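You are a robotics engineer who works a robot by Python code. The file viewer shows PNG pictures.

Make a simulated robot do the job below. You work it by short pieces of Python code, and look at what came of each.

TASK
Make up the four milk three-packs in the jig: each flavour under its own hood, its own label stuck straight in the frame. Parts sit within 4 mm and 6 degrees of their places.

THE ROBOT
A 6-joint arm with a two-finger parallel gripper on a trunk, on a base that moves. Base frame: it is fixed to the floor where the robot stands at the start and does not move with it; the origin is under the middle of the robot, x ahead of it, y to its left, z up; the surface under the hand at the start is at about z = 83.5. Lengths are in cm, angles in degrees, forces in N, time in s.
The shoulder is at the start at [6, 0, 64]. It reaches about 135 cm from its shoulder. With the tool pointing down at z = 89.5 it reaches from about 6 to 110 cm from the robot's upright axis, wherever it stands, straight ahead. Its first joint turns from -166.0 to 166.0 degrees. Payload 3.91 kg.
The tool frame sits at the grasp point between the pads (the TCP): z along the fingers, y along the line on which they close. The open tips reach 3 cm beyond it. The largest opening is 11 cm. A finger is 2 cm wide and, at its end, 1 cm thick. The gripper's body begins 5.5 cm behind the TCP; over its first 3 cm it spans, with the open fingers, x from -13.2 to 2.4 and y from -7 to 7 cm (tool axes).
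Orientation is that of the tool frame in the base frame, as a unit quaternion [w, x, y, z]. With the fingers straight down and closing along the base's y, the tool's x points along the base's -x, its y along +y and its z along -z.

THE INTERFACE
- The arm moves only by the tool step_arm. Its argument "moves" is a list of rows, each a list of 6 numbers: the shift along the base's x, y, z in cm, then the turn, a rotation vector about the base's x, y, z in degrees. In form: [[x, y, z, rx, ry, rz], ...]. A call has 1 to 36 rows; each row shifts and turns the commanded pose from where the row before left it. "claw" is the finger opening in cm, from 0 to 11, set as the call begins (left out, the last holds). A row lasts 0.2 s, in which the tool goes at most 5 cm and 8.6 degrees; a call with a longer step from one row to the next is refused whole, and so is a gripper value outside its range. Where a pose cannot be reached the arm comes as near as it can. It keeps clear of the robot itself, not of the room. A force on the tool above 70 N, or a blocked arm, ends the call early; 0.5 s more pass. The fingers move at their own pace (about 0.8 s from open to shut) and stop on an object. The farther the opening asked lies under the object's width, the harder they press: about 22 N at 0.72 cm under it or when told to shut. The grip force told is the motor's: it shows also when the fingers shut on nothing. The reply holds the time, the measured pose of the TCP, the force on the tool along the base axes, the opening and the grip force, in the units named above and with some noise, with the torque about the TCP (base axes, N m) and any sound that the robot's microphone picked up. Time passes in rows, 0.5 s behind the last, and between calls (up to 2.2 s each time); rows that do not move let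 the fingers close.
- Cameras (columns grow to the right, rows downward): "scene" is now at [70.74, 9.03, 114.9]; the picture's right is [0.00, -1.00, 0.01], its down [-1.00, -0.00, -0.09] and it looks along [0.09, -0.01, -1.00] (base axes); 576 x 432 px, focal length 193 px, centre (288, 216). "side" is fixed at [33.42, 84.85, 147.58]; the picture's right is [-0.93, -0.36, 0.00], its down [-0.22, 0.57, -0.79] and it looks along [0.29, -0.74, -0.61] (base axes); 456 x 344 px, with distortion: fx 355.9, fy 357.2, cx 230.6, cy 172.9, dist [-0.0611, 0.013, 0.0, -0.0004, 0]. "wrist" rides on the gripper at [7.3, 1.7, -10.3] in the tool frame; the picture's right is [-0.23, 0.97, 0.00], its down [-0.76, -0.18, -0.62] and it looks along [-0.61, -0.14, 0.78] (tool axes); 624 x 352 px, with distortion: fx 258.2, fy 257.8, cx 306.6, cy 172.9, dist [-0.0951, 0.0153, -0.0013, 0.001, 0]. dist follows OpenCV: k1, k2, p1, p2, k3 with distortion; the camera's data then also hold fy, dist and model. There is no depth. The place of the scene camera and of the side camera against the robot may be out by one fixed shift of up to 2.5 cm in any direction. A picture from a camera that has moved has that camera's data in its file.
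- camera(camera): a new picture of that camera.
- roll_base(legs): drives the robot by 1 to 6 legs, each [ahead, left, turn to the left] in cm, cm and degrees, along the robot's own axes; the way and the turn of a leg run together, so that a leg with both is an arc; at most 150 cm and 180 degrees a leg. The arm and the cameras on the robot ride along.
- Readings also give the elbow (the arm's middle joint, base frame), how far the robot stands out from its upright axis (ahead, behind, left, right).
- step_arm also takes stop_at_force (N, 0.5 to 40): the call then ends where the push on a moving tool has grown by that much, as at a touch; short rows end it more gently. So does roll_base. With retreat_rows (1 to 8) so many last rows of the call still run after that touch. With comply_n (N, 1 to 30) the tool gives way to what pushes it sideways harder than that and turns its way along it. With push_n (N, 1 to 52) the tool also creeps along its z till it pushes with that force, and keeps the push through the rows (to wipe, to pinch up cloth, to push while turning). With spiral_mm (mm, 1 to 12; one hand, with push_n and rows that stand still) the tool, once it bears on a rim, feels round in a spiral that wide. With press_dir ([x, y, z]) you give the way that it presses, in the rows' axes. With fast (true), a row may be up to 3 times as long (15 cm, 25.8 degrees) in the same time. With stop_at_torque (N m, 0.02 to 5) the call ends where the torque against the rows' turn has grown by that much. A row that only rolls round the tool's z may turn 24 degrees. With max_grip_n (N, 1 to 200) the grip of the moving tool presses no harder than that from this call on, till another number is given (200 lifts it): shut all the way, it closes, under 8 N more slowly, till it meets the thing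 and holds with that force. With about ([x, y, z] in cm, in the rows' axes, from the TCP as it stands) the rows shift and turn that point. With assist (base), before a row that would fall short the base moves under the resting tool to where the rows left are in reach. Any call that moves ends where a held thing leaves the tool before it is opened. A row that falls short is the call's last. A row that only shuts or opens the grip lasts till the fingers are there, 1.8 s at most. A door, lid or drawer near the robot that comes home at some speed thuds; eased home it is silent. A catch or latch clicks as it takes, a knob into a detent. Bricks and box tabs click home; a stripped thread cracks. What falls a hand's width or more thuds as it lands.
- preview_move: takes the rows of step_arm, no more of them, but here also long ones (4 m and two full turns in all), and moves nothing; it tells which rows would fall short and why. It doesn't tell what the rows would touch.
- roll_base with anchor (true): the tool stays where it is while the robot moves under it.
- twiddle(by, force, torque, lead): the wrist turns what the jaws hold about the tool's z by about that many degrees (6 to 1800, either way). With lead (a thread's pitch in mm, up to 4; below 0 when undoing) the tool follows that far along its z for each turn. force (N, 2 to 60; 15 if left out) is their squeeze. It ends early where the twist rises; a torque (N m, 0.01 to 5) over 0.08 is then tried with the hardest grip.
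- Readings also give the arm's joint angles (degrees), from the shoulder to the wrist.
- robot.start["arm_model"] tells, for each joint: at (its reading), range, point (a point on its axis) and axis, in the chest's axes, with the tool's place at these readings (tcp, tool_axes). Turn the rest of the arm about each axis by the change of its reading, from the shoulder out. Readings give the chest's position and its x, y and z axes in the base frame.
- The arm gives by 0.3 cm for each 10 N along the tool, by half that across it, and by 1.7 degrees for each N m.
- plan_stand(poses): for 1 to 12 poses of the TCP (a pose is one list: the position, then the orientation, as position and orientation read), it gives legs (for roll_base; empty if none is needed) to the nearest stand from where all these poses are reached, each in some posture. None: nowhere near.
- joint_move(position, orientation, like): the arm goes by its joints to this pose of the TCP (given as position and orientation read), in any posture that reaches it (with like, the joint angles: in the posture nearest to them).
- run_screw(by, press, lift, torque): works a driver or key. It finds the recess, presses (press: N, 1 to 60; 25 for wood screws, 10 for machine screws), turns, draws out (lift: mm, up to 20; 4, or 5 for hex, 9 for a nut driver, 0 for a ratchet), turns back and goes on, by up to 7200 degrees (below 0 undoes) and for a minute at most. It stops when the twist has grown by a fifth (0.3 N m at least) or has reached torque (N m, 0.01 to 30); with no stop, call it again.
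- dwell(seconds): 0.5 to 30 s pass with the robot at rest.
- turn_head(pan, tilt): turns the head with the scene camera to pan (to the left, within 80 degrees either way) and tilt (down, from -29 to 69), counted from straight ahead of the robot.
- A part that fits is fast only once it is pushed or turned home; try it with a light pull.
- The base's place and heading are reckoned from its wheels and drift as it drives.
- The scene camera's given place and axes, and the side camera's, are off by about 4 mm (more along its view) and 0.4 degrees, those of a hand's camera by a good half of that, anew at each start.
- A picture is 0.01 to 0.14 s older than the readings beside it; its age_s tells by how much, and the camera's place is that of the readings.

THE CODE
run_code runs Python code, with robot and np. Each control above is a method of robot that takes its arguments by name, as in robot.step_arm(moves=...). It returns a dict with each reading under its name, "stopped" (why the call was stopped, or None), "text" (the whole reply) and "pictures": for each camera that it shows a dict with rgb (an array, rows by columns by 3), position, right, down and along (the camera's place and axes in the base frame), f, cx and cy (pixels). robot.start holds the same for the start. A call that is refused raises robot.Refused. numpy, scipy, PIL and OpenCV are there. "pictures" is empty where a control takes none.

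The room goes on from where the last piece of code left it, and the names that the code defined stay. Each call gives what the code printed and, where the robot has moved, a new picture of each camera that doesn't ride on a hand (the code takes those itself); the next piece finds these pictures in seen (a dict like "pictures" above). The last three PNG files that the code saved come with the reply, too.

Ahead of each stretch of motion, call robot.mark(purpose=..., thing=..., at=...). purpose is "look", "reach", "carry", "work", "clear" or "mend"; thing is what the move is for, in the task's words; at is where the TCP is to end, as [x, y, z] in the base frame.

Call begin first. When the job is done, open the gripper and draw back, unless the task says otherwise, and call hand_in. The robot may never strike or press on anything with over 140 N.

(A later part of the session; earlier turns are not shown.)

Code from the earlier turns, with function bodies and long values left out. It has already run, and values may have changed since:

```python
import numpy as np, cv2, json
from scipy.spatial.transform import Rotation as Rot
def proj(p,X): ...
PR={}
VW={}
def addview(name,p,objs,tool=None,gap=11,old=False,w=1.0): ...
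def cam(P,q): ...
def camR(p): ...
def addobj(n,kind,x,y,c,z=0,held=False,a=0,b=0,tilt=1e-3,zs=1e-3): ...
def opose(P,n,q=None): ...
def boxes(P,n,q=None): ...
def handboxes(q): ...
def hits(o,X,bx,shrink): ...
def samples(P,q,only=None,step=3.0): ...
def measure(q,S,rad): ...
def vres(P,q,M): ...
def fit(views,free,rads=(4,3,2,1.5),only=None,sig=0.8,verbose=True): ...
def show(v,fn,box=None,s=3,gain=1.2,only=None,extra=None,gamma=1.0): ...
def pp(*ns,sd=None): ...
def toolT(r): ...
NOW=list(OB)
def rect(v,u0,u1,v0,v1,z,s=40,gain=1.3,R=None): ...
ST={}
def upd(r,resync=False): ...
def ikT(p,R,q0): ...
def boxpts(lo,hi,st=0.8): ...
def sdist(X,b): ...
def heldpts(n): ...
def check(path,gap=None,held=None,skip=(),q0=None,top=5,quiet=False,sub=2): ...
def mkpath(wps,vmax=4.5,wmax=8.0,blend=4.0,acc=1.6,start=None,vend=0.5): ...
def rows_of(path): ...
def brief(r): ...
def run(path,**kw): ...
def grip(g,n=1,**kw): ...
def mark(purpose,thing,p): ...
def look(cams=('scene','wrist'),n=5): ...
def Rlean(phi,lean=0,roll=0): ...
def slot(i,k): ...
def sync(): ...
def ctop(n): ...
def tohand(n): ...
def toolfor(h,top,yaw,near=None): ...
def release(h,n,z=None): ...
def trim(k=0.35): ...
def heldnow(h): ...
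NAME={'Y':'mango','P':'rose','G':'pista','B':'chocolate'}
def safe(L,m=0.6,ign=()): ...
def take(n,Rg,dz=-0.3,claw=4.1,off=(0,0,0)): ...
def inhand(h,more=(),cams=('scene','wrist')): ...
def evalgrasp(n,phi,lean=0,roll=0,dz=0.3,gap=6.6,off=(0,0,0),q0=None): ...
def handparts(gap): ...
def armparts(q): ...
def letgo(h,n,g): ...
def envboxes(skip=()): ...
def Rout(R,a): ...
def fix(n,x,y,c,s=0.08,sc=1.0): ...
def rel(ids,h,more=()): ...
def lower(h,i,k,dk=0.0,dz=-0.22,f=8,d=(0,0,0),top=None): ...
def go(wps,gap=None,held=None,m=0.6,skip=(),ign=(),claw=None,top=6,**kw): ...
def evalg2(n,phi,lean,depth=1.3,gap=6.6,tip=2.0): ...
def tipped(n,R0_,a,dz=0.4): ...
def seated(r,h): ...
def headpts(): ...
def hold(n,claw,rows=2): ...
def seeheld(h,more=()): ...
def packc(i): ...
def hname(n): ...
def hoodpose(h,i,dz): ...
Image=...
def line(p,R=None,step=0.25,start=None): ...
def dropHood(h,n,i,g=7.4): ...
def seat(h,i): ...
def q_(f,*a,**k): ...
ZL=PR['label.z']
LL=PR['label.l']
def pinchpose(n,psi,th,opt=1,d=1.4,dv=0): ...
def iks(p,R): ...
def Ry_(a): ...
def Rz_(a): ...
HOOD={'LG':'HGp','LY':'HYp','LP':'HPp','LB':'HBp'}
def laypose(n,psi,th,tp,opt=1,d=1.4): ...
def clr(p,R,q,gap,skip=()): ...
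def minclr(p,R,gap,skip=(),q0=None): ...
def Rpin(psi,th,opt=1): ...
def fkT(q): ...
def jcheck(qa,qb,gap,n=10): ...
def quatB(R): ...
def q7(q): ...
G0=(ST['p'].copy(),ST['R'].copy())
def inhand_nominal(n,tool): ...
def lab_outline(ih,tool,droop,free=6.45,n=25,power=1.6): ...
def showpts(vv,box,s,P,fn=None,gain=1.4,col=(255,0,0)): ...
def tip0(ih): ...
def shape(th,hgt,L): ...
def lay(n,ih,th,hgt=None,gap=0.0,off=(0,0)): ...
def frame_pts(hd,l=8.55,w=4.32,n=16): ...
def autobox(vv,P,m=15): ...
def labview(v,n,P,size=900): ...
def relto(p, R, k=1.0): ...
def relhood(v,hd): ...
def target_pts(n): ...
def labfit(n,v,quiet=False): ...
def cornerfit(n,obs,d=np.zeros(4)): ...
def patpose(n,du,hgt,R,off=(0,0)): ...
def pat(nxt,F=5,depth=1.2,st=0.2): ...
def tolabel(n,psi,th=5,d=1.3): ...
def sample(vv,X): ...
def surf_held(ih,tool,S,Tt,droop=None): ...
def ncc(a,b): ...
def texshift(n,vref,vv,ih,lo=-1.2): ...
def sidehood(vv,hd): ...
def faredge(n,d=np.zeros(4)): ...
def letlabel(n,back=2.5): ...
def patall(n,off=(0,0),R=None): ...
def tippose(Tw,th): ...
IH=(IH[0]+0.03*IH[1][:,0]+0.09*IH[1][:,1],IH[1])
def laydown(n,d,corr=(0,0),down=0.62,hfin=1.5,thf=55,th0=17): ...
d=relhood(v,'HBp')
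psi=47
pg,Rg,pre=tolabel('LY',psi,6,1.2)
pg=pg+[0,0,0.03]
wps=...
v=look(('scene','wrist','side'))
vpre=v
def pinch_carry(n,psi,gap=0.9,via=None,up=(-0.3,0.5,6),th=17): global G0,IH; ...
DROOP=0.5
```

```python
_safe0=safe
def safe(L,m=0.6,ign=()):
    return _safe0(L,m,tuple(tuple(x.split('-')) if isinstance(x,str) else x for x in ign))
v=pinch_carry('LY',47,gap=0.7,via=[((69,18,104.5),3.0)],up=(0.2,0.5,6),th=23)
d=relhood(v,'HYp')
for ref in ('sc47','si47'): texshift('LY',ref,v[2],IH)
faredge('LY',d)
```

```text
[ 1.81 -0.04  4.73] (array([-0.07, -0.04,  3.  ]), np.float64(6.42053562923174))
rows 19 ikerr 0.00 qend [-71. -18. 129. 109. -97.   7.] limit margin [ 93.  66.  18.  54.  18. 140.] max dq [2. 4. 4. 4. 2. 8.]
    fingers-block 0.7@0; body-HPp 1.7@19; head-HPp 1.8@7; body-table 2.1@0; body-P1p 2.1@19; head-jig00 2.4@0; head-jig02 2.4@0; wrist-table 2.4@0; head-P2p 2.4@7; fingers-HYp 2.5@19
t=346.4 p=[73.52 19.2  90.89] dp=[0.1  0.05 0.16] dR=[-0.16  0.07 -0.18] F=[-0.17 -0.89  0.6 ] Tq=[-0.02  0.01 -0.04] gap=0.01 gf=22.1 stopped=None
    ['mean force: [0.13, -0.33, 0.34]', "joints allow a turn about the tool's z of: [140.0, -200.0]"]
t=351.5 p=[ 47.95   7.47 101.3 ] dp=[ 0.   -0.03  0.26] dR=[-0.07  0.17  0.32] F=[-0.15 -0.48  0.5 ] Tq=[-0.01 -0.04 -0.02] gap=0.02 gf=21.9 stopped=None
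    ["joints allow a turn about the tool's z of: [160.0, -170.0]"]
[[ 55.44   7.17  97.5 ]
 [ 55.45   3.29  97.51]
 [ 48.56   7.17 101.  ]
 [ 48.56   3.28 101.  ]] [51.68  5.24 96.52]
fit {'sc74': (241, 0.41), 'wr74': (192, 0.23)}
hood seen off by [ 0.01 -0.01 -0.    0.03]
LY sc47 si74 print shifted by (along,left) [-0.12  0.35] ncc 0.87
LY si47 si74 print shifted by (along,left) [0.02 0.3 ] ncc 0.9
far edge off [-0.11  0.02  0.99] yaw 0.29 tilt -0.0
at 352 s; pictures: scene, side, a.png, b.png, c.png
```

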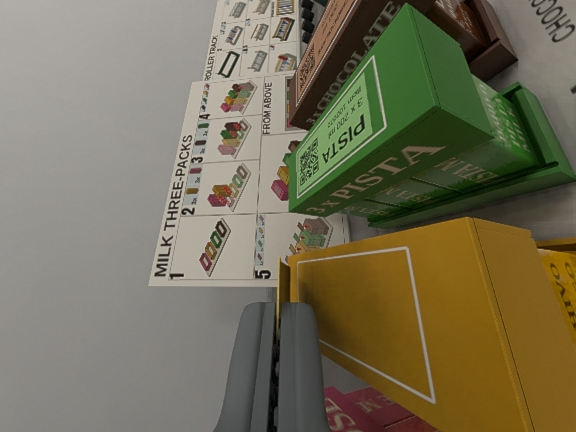

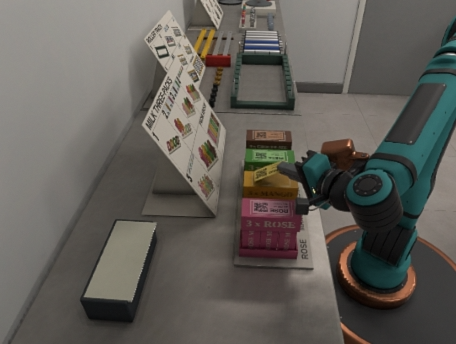

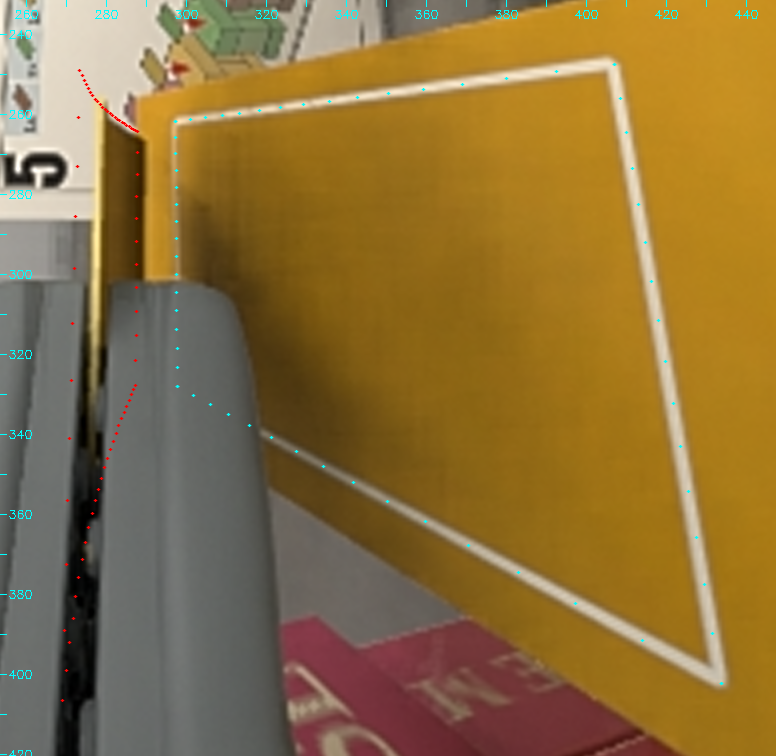

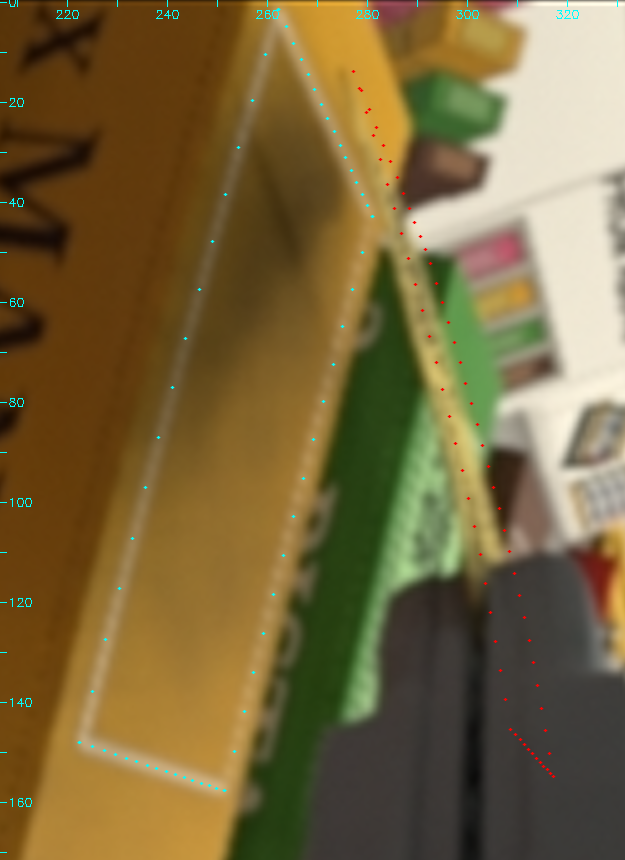

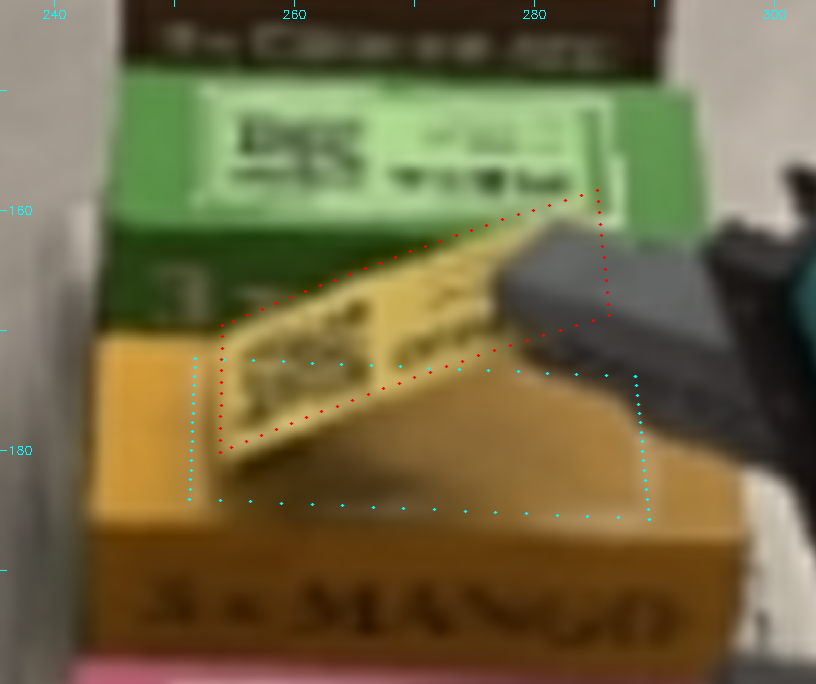

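```python
ws=[k for k in VW if k.startswith('wr') and int(k[2:])>=38]
Mt=np.array([VW[k]['tool'][1].T@(VW[k]['pos0']-VW[k]['tool'][0]) for k in ws]); MR=Rot.from_matrix([VW[k]['tool'][1].T@VW[k]['R0'] for k in ws])
mt=Mt.mean(0); mR=MR.mean().as_matrix(); print(mt,Mt.std(0),np.round(Mt[-1]-mt,2),np.degrees((MR*MR.mean().inv()).magnitude()).round(2)[-5:])
def tool_cam(vv):
    w=VW[vv]; R=w['R0']@mR.T; return w['pos0']-R@mt,R
tc=tool_cam(v[1]); print(tc[0],ST['p'],ST['cp'],Rot.from_matrix(tc[1]@ST['R'].T).as_rotvec(degrees=True))
tg=tool_cam(vpre[1]); print('at grasp',tg[0],VW[vpre[1]]['tool'][0])
v2=look(('scene','wrist','side')); print(tool_cam(v2[1])[0])
for vv in v+v2: VW[vv]['tool']=tc
P,C=lab_outline(IH,tc,DROOP,free=tip0(IH)[1]); labview(v,'LY',P)
for ref in ('sc47','si47'): texshift('LY',ref,v[2],IH)
for vv in v[:2]: print(np.round(np.asarray(proj(cam(PR,VW[vv]),C))[:,:2],1).tolist())
```

```text
[  7.36   1.73 -10.29] [0.09 0.08 0.09] [ 0.13 -0.17 -0.14] [46.45 46.32 29.08 40.95 47.51]
[51.22 13.41 93.34] [ 47.95   7.47 101.3 ] [ 47.95   7.49 101.13] [44.5  -3.9  16.17]
at grasp [74.08 23.56 83.06] [73.52 19.19 90.82]
[51.22 13.41 93.34]
LY sc47 si74 print shifted by (along,left) [0.39 1.69] ncc 0.43
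LY si47 si74 print shifted by (along,left) [0.49 1.87] ncc 0.43
[[345.2, 474.8], [359.2, 409.9], [407.8, 495.2], [413.0, 397.5]]
[[-566.0, -1292.6], [-8.8, -305.3], [91.4, -16.9], [107.8, 1.1]]
at 352 s; pictures: a.png, b.png, c.png
```

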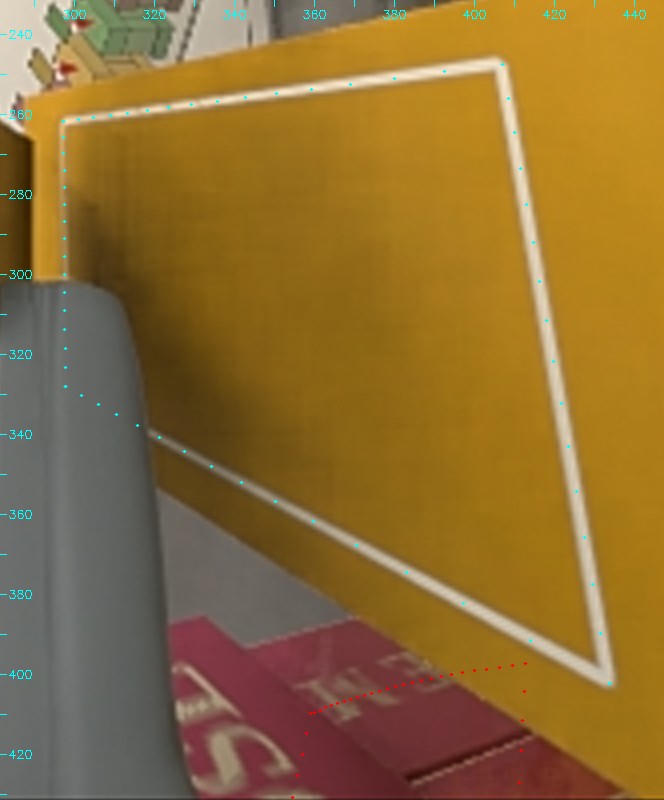

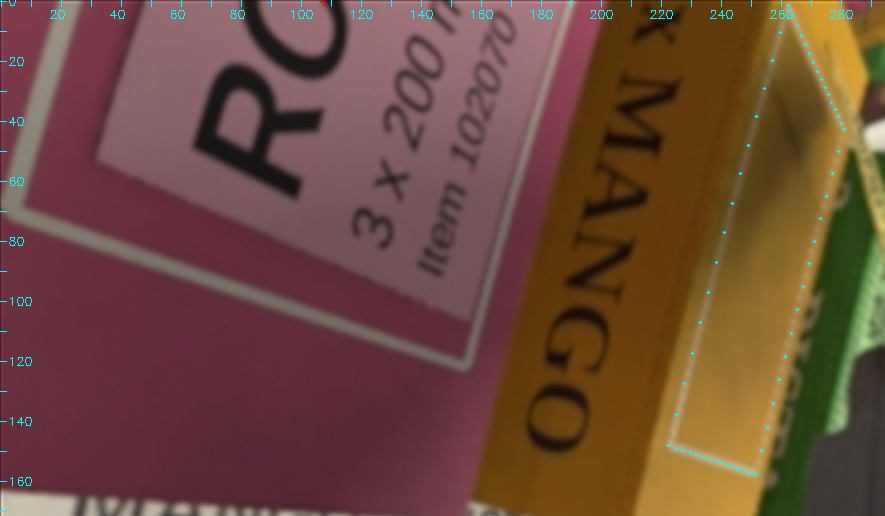

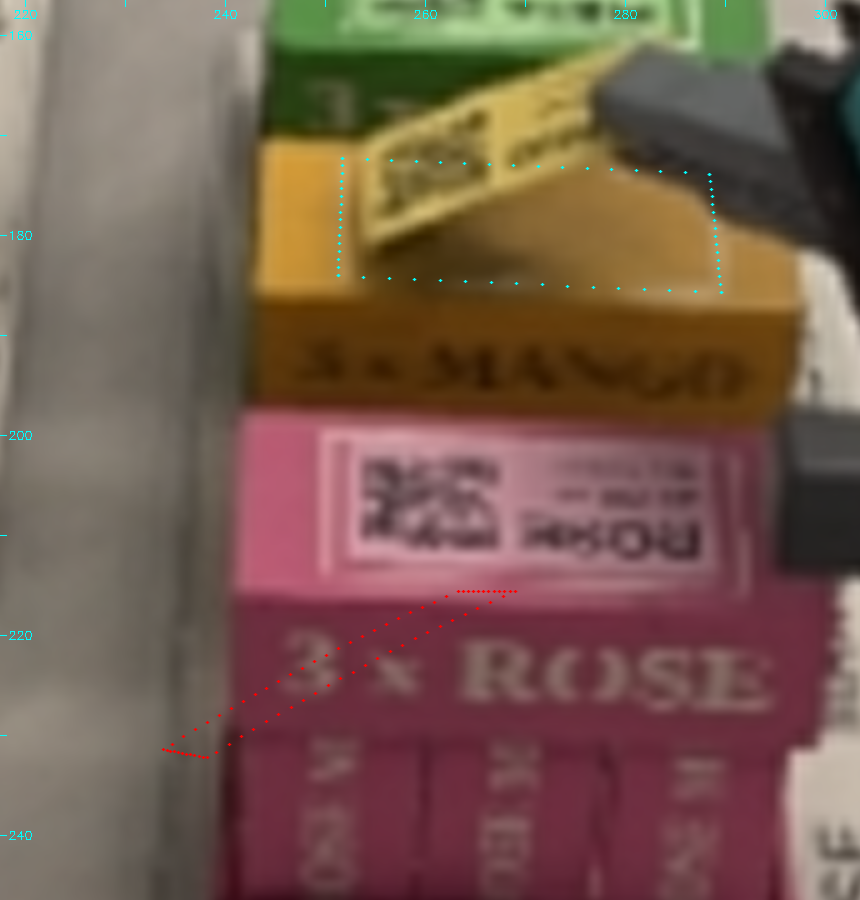

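```python
for vv in v+v2: VW[vv]['tool']=(ST['p'].copy(),ST['R'].copy())
ws=[k for k in VW if k.startswith('wr') and 38<=int(k[2:])<=74]
Mt=np.array([VW[k]['tool'][1].T@(VW[k]['pos0']-VW[k]['tool'][0]) for k in ws]); MR=Rot.from_matrix([VW[k]['tool'][1].T@VW[k]['R0'].T for k in ws])
mt=Mt.mean(0); mR=MR.mean().as_matrix(); print(mt,Mt.std(0),np.round(Mt[-1]-mt,2),np.degrees((MR*MR.mean().inv()).magnitude()).round(2)[-8:])
def tool_cam(vv):
    w=VW[vv]; R=w['R0'].T@mR.T; return w['pos0']-R@mt,R
tc=tool_cam(v[1]); print(tc[0],ST['p'],ST['cp'],Rot.from_matrix(tc[1]@ST['R'].T).as_rotvec(degrees=True))
tg=tool_cam(vpre[1]); print('at grasp',tg[0],VW[vpre[1]]['tool'][0])
print([np.round(tool_cam(k)[0]-VW[k]['tool'][0],2).tolist() for k in ws[-12:]])
for vv in v+v2: VW[vv]['tool']=tc
P,C=lab_outline(IH,tc,DROOP,free=tip0(IH)[1]); labview(v,'LY',P)
for ref in ('sc47','si47'): texshift('LY',ref,v[2],IH)
for vv in v[:2]: print(np.round(np.asarray(proj(cam(PR,VW[vv]),C))[:,:2],1).tolist())
```

```text
[  7.36   1.73 -10.29] [0.09 0.08 0.09] [ 0.13 -0.17 -0.14] [0.05 0.11 0.27 0.1  0.08 0.21 0.09 0.11]
[ 47.87   7.66 101.14] [ 47.95   7.47 101.3 ] [ 47.95   7.49 101.13] [ 0.02 -0.09 -0.06]
at grasp [73.36 19.19 90.79] [73.52 19.19 90.82]
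[[0.02, -0.02, 0.11], [-0.11, -0.06, -0.0], [0.14, 0.05, 0.08], [0.13, 0.06, 0.07], [0.14, 0.09, 0.01], [-0.12, 0.1, -0.12], [-0.09, 0.14, 0.06], [0.08, -0.1, -0.17], [-0.07, -0.07, 0.06], [-0.04, -0.0, -0.02], [-0.16, -0.0, -0.03], [-0.07, 0.19, -0.16]]
LY sc47 si74 print shifted by (along,left) [-0.06 -0.08] ncc 0.88
LY si47 si74 print shifted by (along,left) [ 0.09 -0.13] ncc 0.9
[[290.1, 331.2], [290.2, 267.0], [276.0, 416.4], [279.2, 255.4]]
[[273.5, 12.5], [288.8, 48.7], [304.7, 145.5], [314.2, 155.1]]
at 352 s; pictures: a.png, b.png, c.png
```

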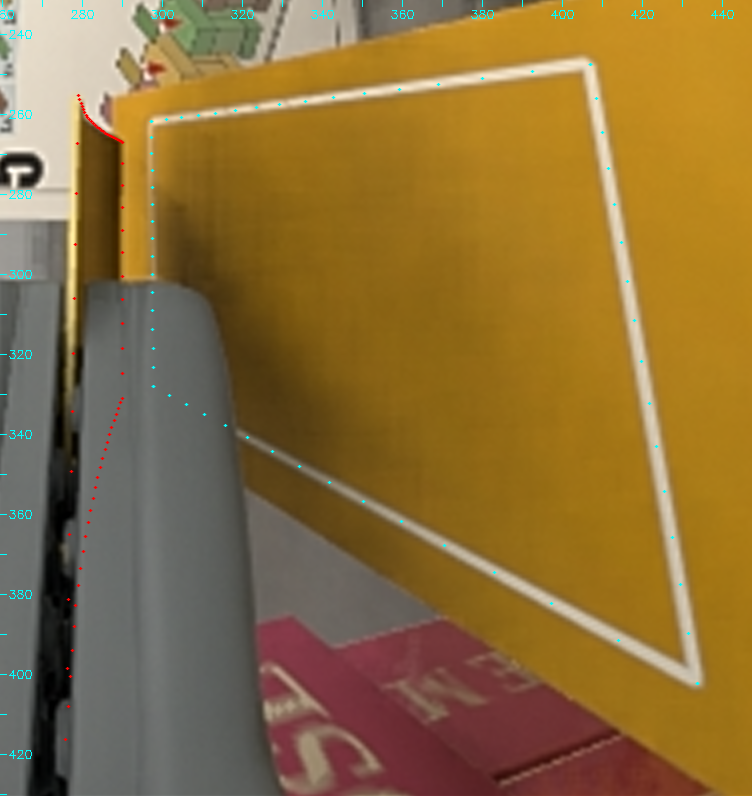

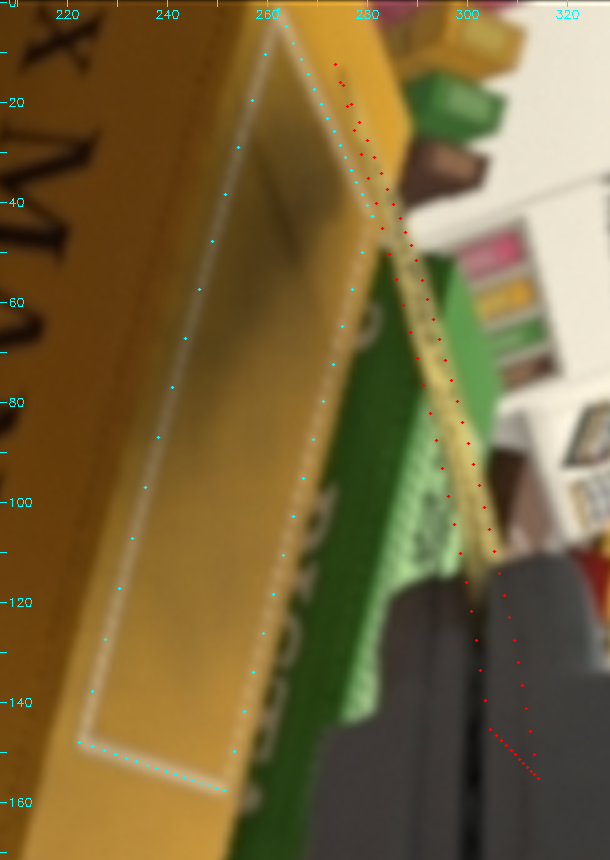

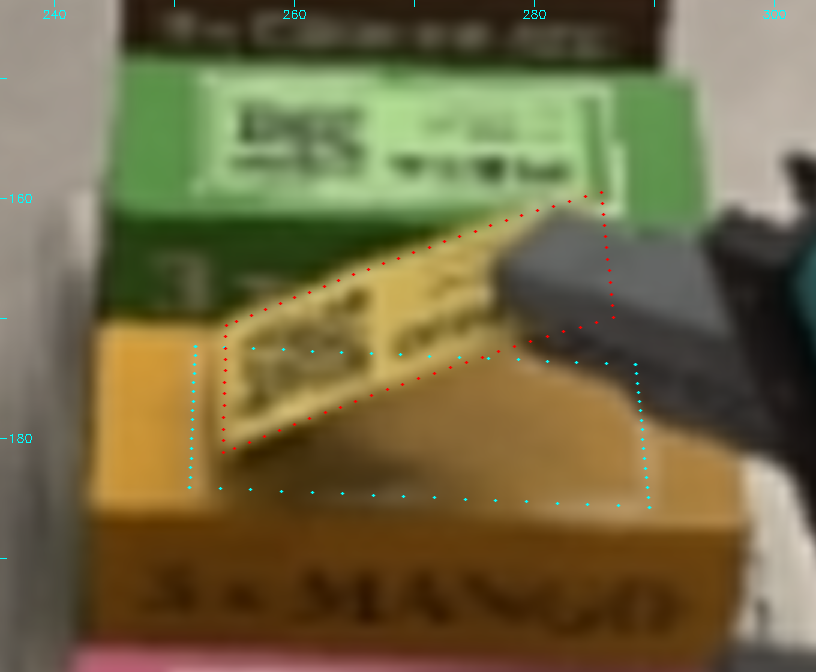

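```python
def lookc():
    v=look(('scene','wrist','side')); tc=tool_cam(v[1])
    for vv in v: VW[vv]['tool']=tc
    print('cam-reading',np.round(tc[0]-ST['p'],2)); ST['p'],ST['R']=tc[0].copy(),tc[1].copy(); return v
ST['p'],ST['R']=tc[0].copy(),tc[1].copy()
IH=(IH[0]-0.03*IH[1][:,1],IH[1])
e=faredge('LY',d)
r=run(line(ST['cp']+[-0.08-e[0],-e[1],0.4-e[2]],ST['cR'],0.3))
v=lookc(); d=relhood(v,'HYp'); e=faredge('LY',d)
P,C=lab_outline(IH,VW[v[0]]['tool'],DROOP,free=tip0(IH)[1]); labview(v,'LY',P)
```

```text
far edge off [-0.18  0.18  0.84] yaw 0.23 tilt -0.0
t=352.3 p=[ 48.     7.56 100.78] dp=[-0.04  0.24  0.09] dR=[-0.04  0.11  0.21] F=[-0.25 -0.13 -1.  ] Tq=[ 0.01 -0.01  0.01] gap=0.02 gf=21.9 stopped=None
    ["joints allow a turn about the tool's z of: [160.0, -180.0]"]
cam-reading [-0.05 -0.12 -0.06]
fit {'sc76': (225, 0.53), 'wr76': (173, 0.45)}
hood seen off by [-0.01 -0.    0.    0.04]
far edge off [-0.08 -0.06  0.4 ] yaw 0.24 tilt -0.0
at 352 s; pictures: scene, side, a.png, b.png, c.png
```

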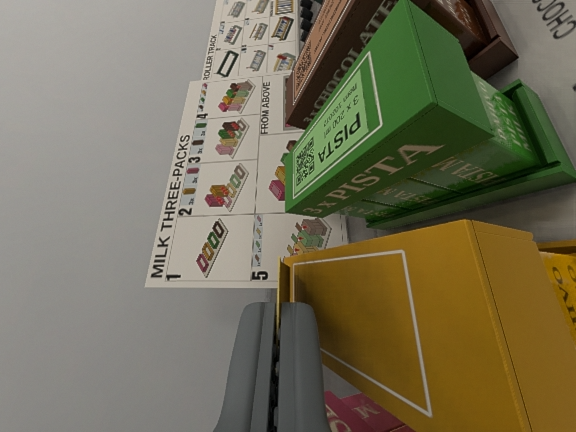

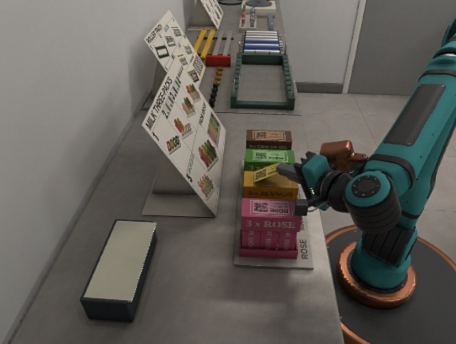

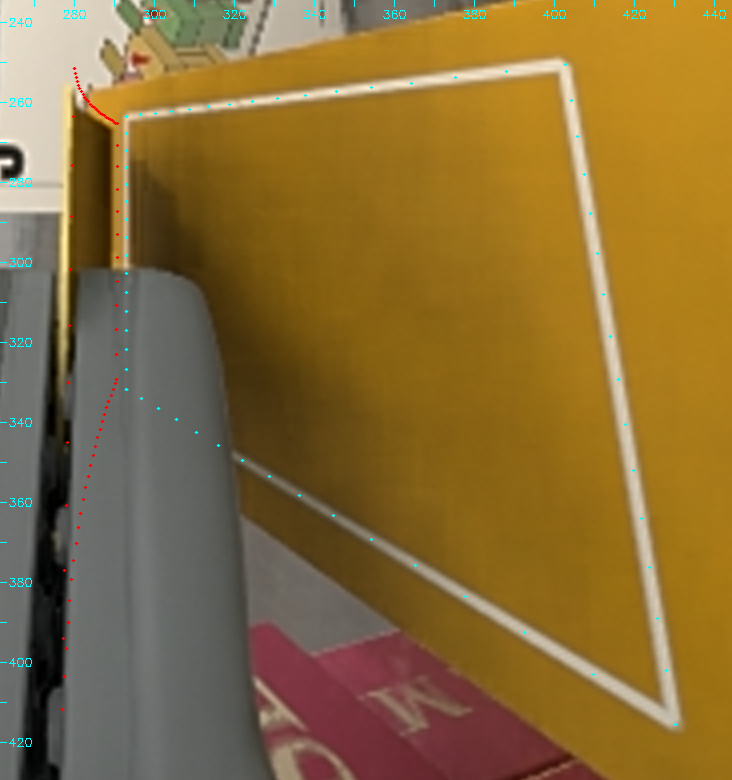

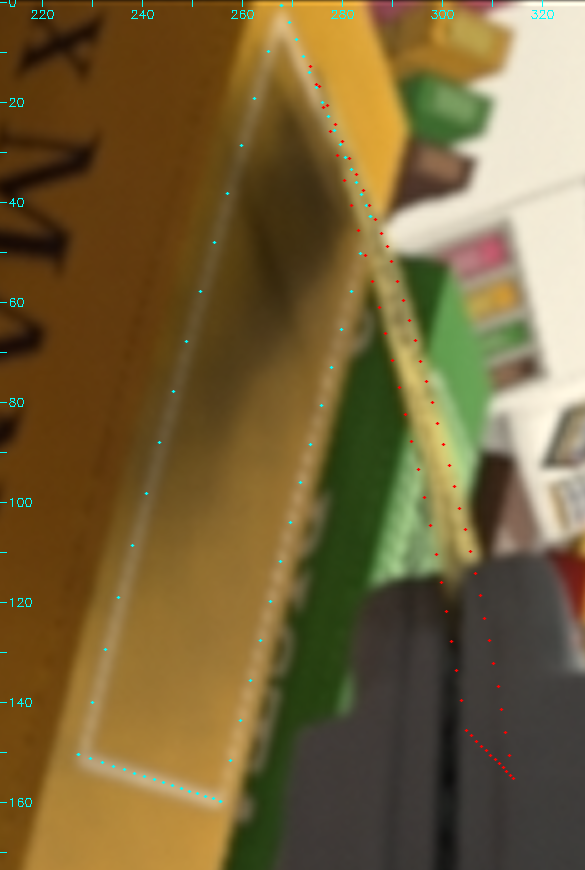

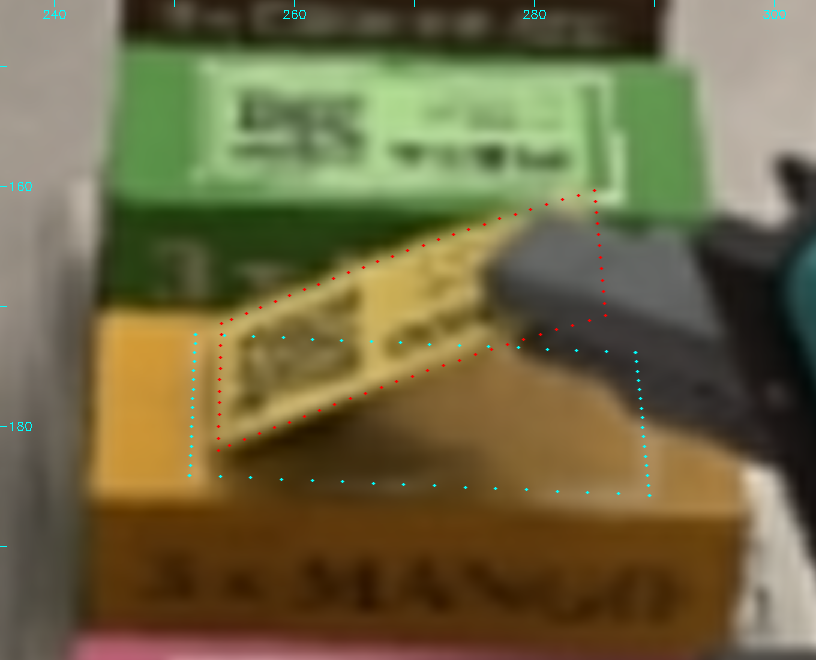

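```python
def laydown(n,d,corr=(0,0),down=0.62,hfin=1.5,thf=55,th0=17,h0=2.1):
    e=ST['cp']-ST['p']
    path=line(ST['cp']+[corr[0],corr[1],-down],ST['cR'],0.31); path.append(path[-1])
    dR=ST['cR']@ST['R'].T; w=Rot.from_matrix(dR).as_rotvec()
    ths=np.linspace(th0,thf,9)[1:]; hs=hfin+(h0-hfin)*np.linspace(1,0,8)**1.5
    for i,(th,hg) in enumerate(zip(ths,hs)):
        p,R=lay(n,IH,th,hg,off=d[:2]); f=0.8 if i<2 else 0.6
        path.append((p+f*e,Rot.from_rotvec(f*w).as_matrix()@R))
    L,Q,er=check(path,0.05,top=5); safe(L,0.2); assert er<0.05
    pvw=robot.preview_move(moves=rows_of(path))['text']; assert 'every row' in pvw,pvw
    r=run(path,stop_at_force=5); assert not r['stopped']
    v=lookc()
    print('pose error',ST['p']-lay(n,IH,thf,hfin,off=d[:2])[0])
    labview(v,n,target_pts(n)); return v
v=laydown('LY',d,(0,0.02),down=0.58,hfin=1.6,th0=23,h0=2.45)
d2=relhood(v,'HYp'); check(line(ST['p']+[0,0,0.01],ST['R'],start=(ST['p'],ST['R'])),1.2,top=2)
```

```text
rows 11 ikerr 0.00 qend [-65. -15. 122. 128. -97. -21.] limit margin [ 94.  66.  17.  36.  18. 151.] max dq [1. 0. 1. 3. 1. 4.]
    fingers-HYp 0.4@11; fingers-Y2p 0.8@11; fingers-Y3p 0.9@10; body-HPp 1.3@2; body-P1p 1.7@2
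t=355.1 p=[48.53  7.63 99.82] dp=[0.   0.18 0.04] dR=[ 0.02 -0.15 -0.11] F=[ 0.26 -0.5   0.6 ] Tq=[-0.01  0.   -0.03] gap=0.02 gf=21.3 stopped=None
    ["joints allow a turn about the tool's z of: [190.0, -150.0]"]
cam-reading [-0.02 -0.05 -0.05]
pose error [ 0.03  0.05 -0.02]
fit {'sc77': (249, 0.26), 'wr77': (157, 0.29)}
hood seen off by [-0.08  0.08 -0.03  0.02]
rows 1 ikerr 0.00 qend [-65. -15. 122. 128. -97. -21.] limit margin [ 99.  69.  25.  36.  18. 151.] max dq [0. 0. 0. 0. 0. 0.]
    fingers-HYp 0.1@0; fingers-Y2p 0.4@0
at 355 s; pictures: scene, side, a.png, b.png, c.png
```

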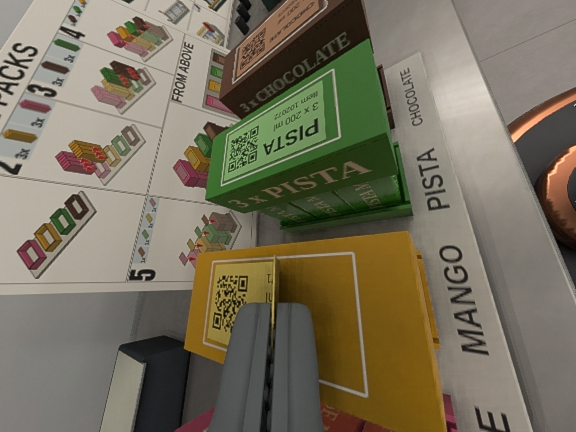

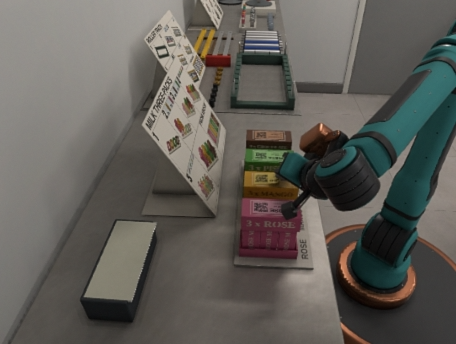

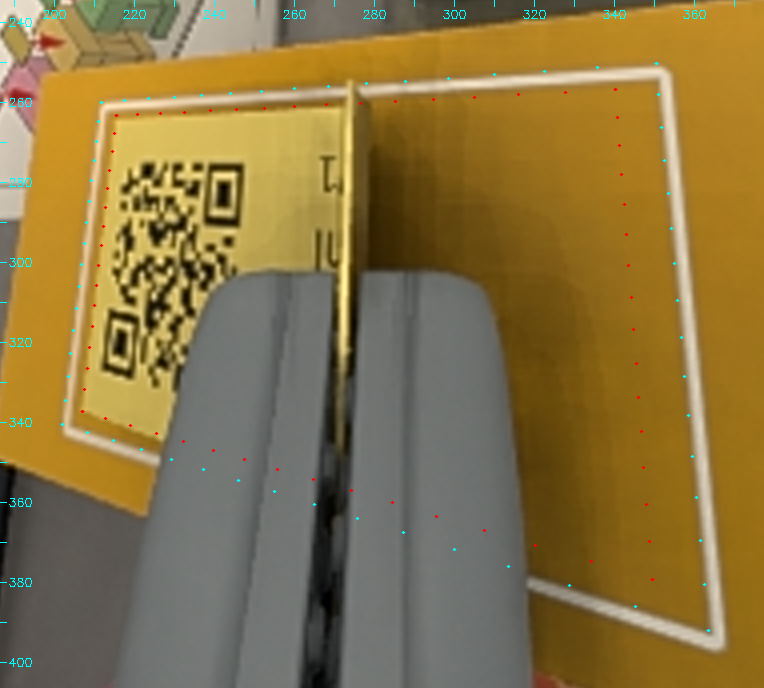

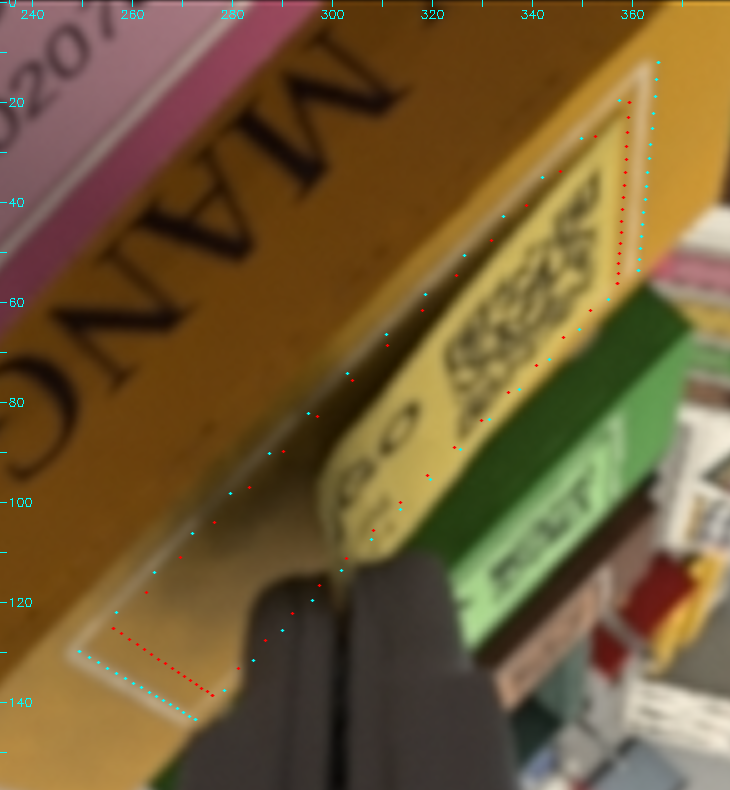

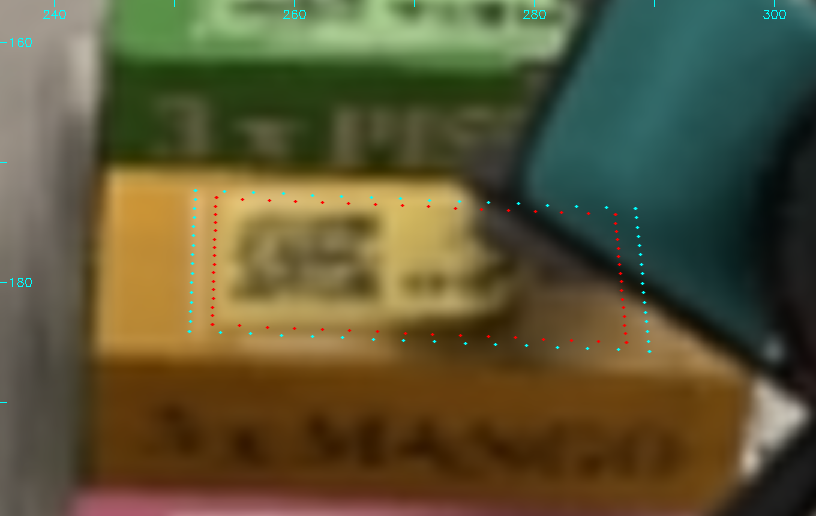

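```python
mark('clear','mango label',ST['p']+[-3.2,0,1.6])
r=grip(1.1,1); print(r['ft_force'])
p0,R0=ST['cp'].copy(),ST['cR'].copy()
path=[(p0+np.array(x,float),R0) for x in ((0,0,0),(-0.3,0,0.15),(-0.75,0,0.22),(-1.3,0,0.25),(-1.9,0,0.27),(-2.5,0,0.3),(-2.95,0,0.55),(-3.15,0,1.15),(-3.2,0,1.6))]
check(path,1.1,top=3)
r=run(path,stop_at_force=6); assert not r['stopped']
v=lookc(); labview(v,'LY',target_pts('LY'))
```

```text
t=355.7 p=[48.55  7.65 99.82] dp=[0.02 0.2  0.04] dR=[ 0.06 -0.01 -0.16] F=[ 0.07 -0.12  0.7 ] Tq=[ 0.    0.   -0.04] gap=1.14 gf=0.0 stopped=None
    ['mean force: [-0.13, -0.17, 0.25]', "joints allow a turn about the tool's z of: [190.0, -150.0]"]
[0.1, -0.1, 0.7]
rows 8 ikerr 0.00 qend [ -68.  -18.  122.  129. -100.  -21.] limit margin [ 96.  66.  24.  35.  15. 151.] max dq [1. 0. 0. 0. 1. 0.]
    fingers-HYp 0.1@0; fingers-Y2p 0.5@0; fingers-Y3p 0.9@0
t=358.1 p=[ 45.43   7.52 101.33] dp=[ 0.11  0.07 -0.05] dR=[ 0.06 -0.01 -0.16] F=[-0.66 -0.11  0.1 ] Tq=[-0.03 -0.02  0.02] gap=1.14 gf=0.1 stopped=None
    ["joints allow a turn about the tool's z of: [10.0, -150.0]"]
cam-reading [0.07 0.11 0.07]
at 358 s; pictures: scene, side, a.png, b.png, c.png
```

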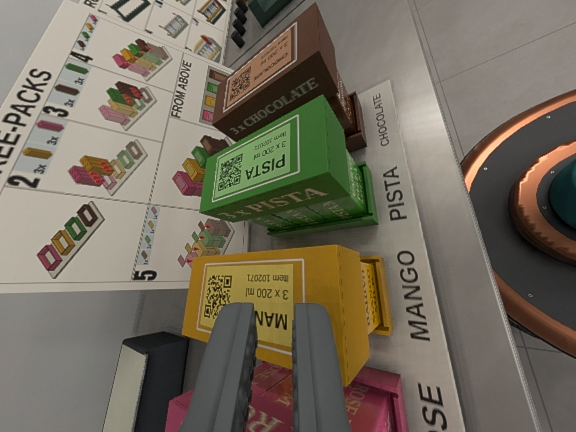

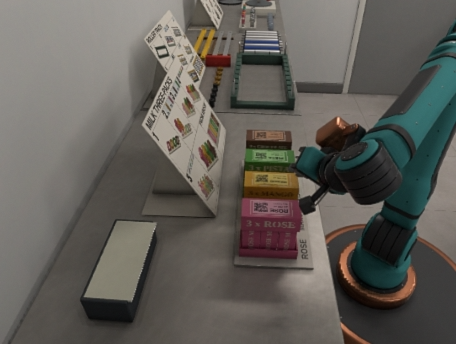

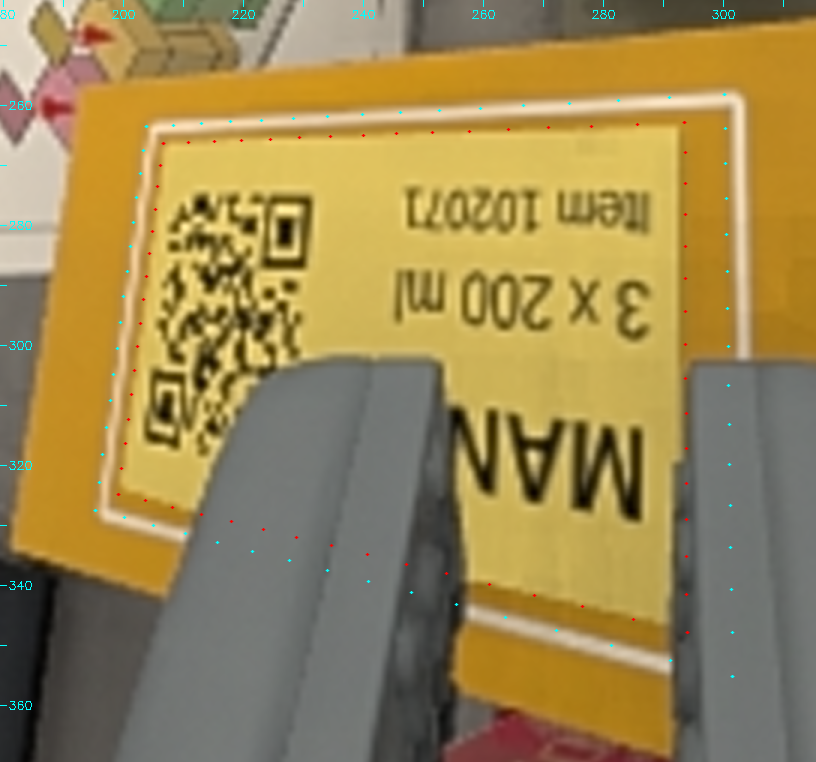

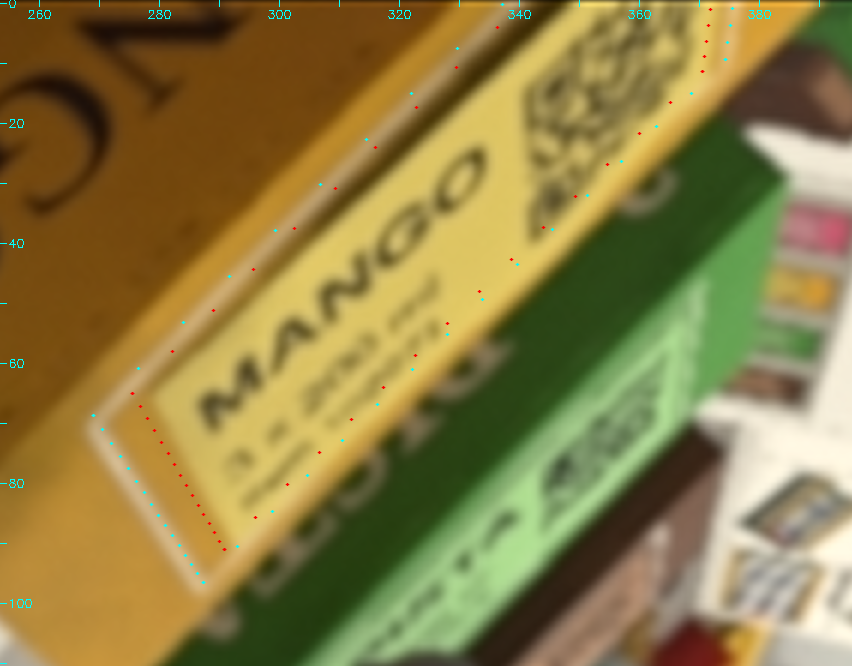

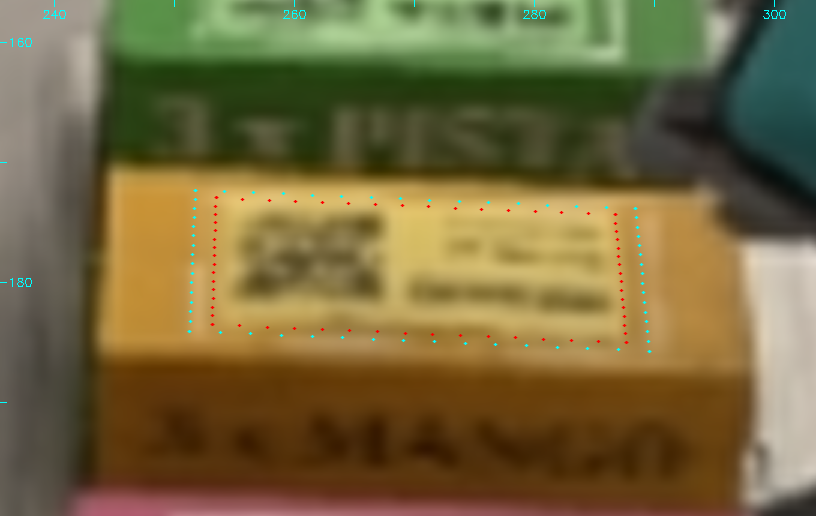

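```python
v=patall('LY',(0.0,0.0))
```

```text
rows 8 ikerr 0.00 qend [-56. -18. 121. 134. -77.   5.] limit margin [ 96.  64.  25.  30.  15. 151.] max dq [2. 1. 1. 1. 4. 5.]
    fingers-HYp 0.2@8; fingers-Y1p 0.6@8; fingers-Y3p 0.6@8; fingers-Y2p 1.9@3; head-HYp 3.2@8; body-HPp 3.5@8
t=360.1 p=[53.61  6.21 99.92] dp=[ 0.03 -0.02 -0.07] dR=[-0.09 -0.22  0.01] F=[-0.07  0.12 -0.1 ] Tq=[ 0.02 -0.01  0.01] gap=0.0 gf=15.7 stopped=None
    ["joints allow a turn about the tool's z of: [160.0, -170.0]"]
362.7 [53.24  5.3  97.19] None ['a touch in row 6; it went on from row 8']
365.2 [51.62  5.21 97.08] None ['a touch in row 5; it went on from row 7']
367.8 [50.31  5.32 97.21] None ['a touch in row 5; it went on from row 7']
370.3 [48.89  5.16 97.33] None ['a touch in row 6; it went on from row 7']
372.9 [48.69  5.13 98.65] None ['a touch in row 6; it went on from row 7']
at 373 s; pictures: scene, side, a.png, b.png, c.png
```

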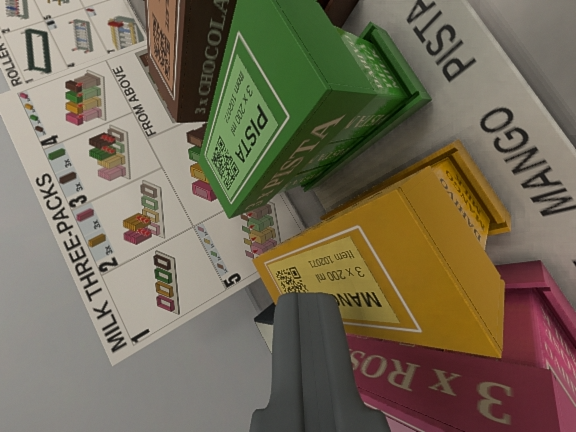

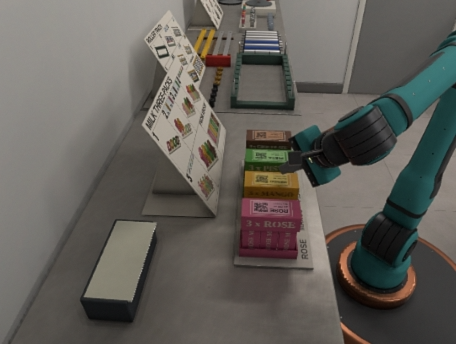

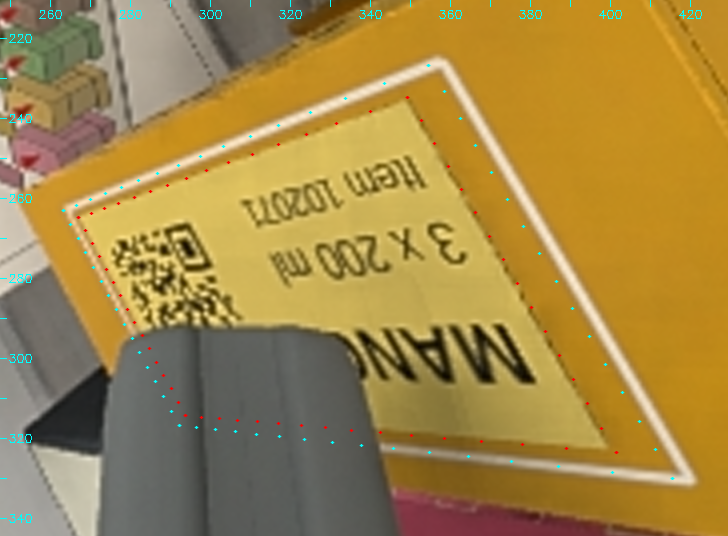

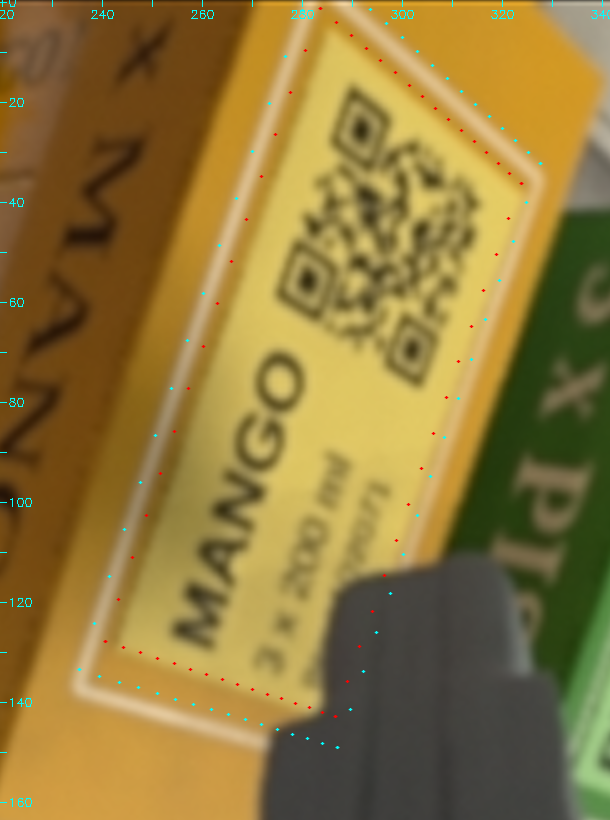

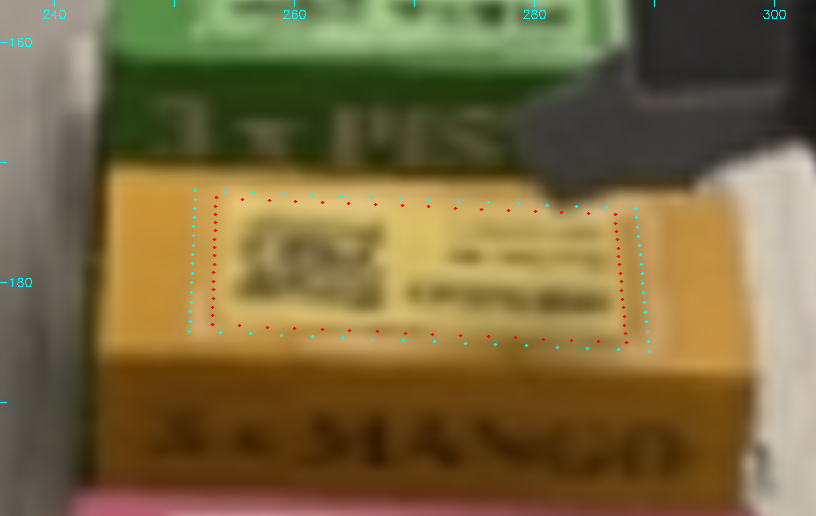

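```python
d=relhood(v,'HYp')
cornerfit('LY',[(v[0],'fr',(266.3,264)),(v[0],'nr',(349,235)),(v[0],'nl',(399.5,322.8)),(v[1],'fl',(285,5)),(v[1],'fr',(325,37.5)),(v[1],'nl',(243.3,130))],d)
Re=Rz_(-35)@Rpin(0,52); pe=np.array([46.5,8,111.])
wps=[(ST['cp']+[-0.3,0.3,4],ST['cR'],2.0),(pe,Re,0)]
mark('clear','mango label',pe)
go(wps,7.0,claw=7.0,vmax=3.0,ign=('fingers-HYp','fingers-Y','fingers-HPp','fingers-P'))
v=lookc()
for vv,fn in zip(v,['a.png','b.png','c.png']):
    im=VW[vv]['rgb']; Image.fromarray(np.clip(np.asarray(im)*1.2,0,255).astype('uint8')).resize((im.shape[1]*2,im.shape[0]*2),Image.LANCZOS).save(fn)
```

```text
fit {'sc79': (247, 0.4), 'wr79': (201, 0.21)}
hood seen off by [-0.2  -0.02  0.04  0.11]
du dv dz yaw [ 0.13 -0.08  0.06 -0.25] res [-0.6  0.  -0.7 -1.7  1.4  0.5  0.7 -1.8  0.4  0.5 -0.9 -0.5 -0.2]
rows 5 ikerr 0.00 qend [-62. -24. 112. 143. -86. -10.] limit margin [101.  60.  24.  21.  29. 162.] max dq [0. 1. 3. 3. 2. 6.]
    fingers-HYp -0.5@0; fingers-Y2p -0.1@0; fingers-Y3p 1.7@0; fingers-HPp 2.9@0; fingers-P1p 3.4@0; fingers-P3p 5.1@0
t=374.5 p=[ 46.55   8.05 111.1 ] dp=[0.05 0.05 0.1 ] dR=[-0.15  0.03 -0.4 ] F=[-0.81 -0.59  0.7 ] Tq=[ 0.02 -0.01  0.04] gap=7.02 gf=0.1 stopped=None
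    ["joints allow a turn about the tool's z of: [160.0, -140.0]"]
cam-reading [-0.08 -0.07 -0.03]
at 374 s; pictures: scene, side, a.png, b.png, c.png
```

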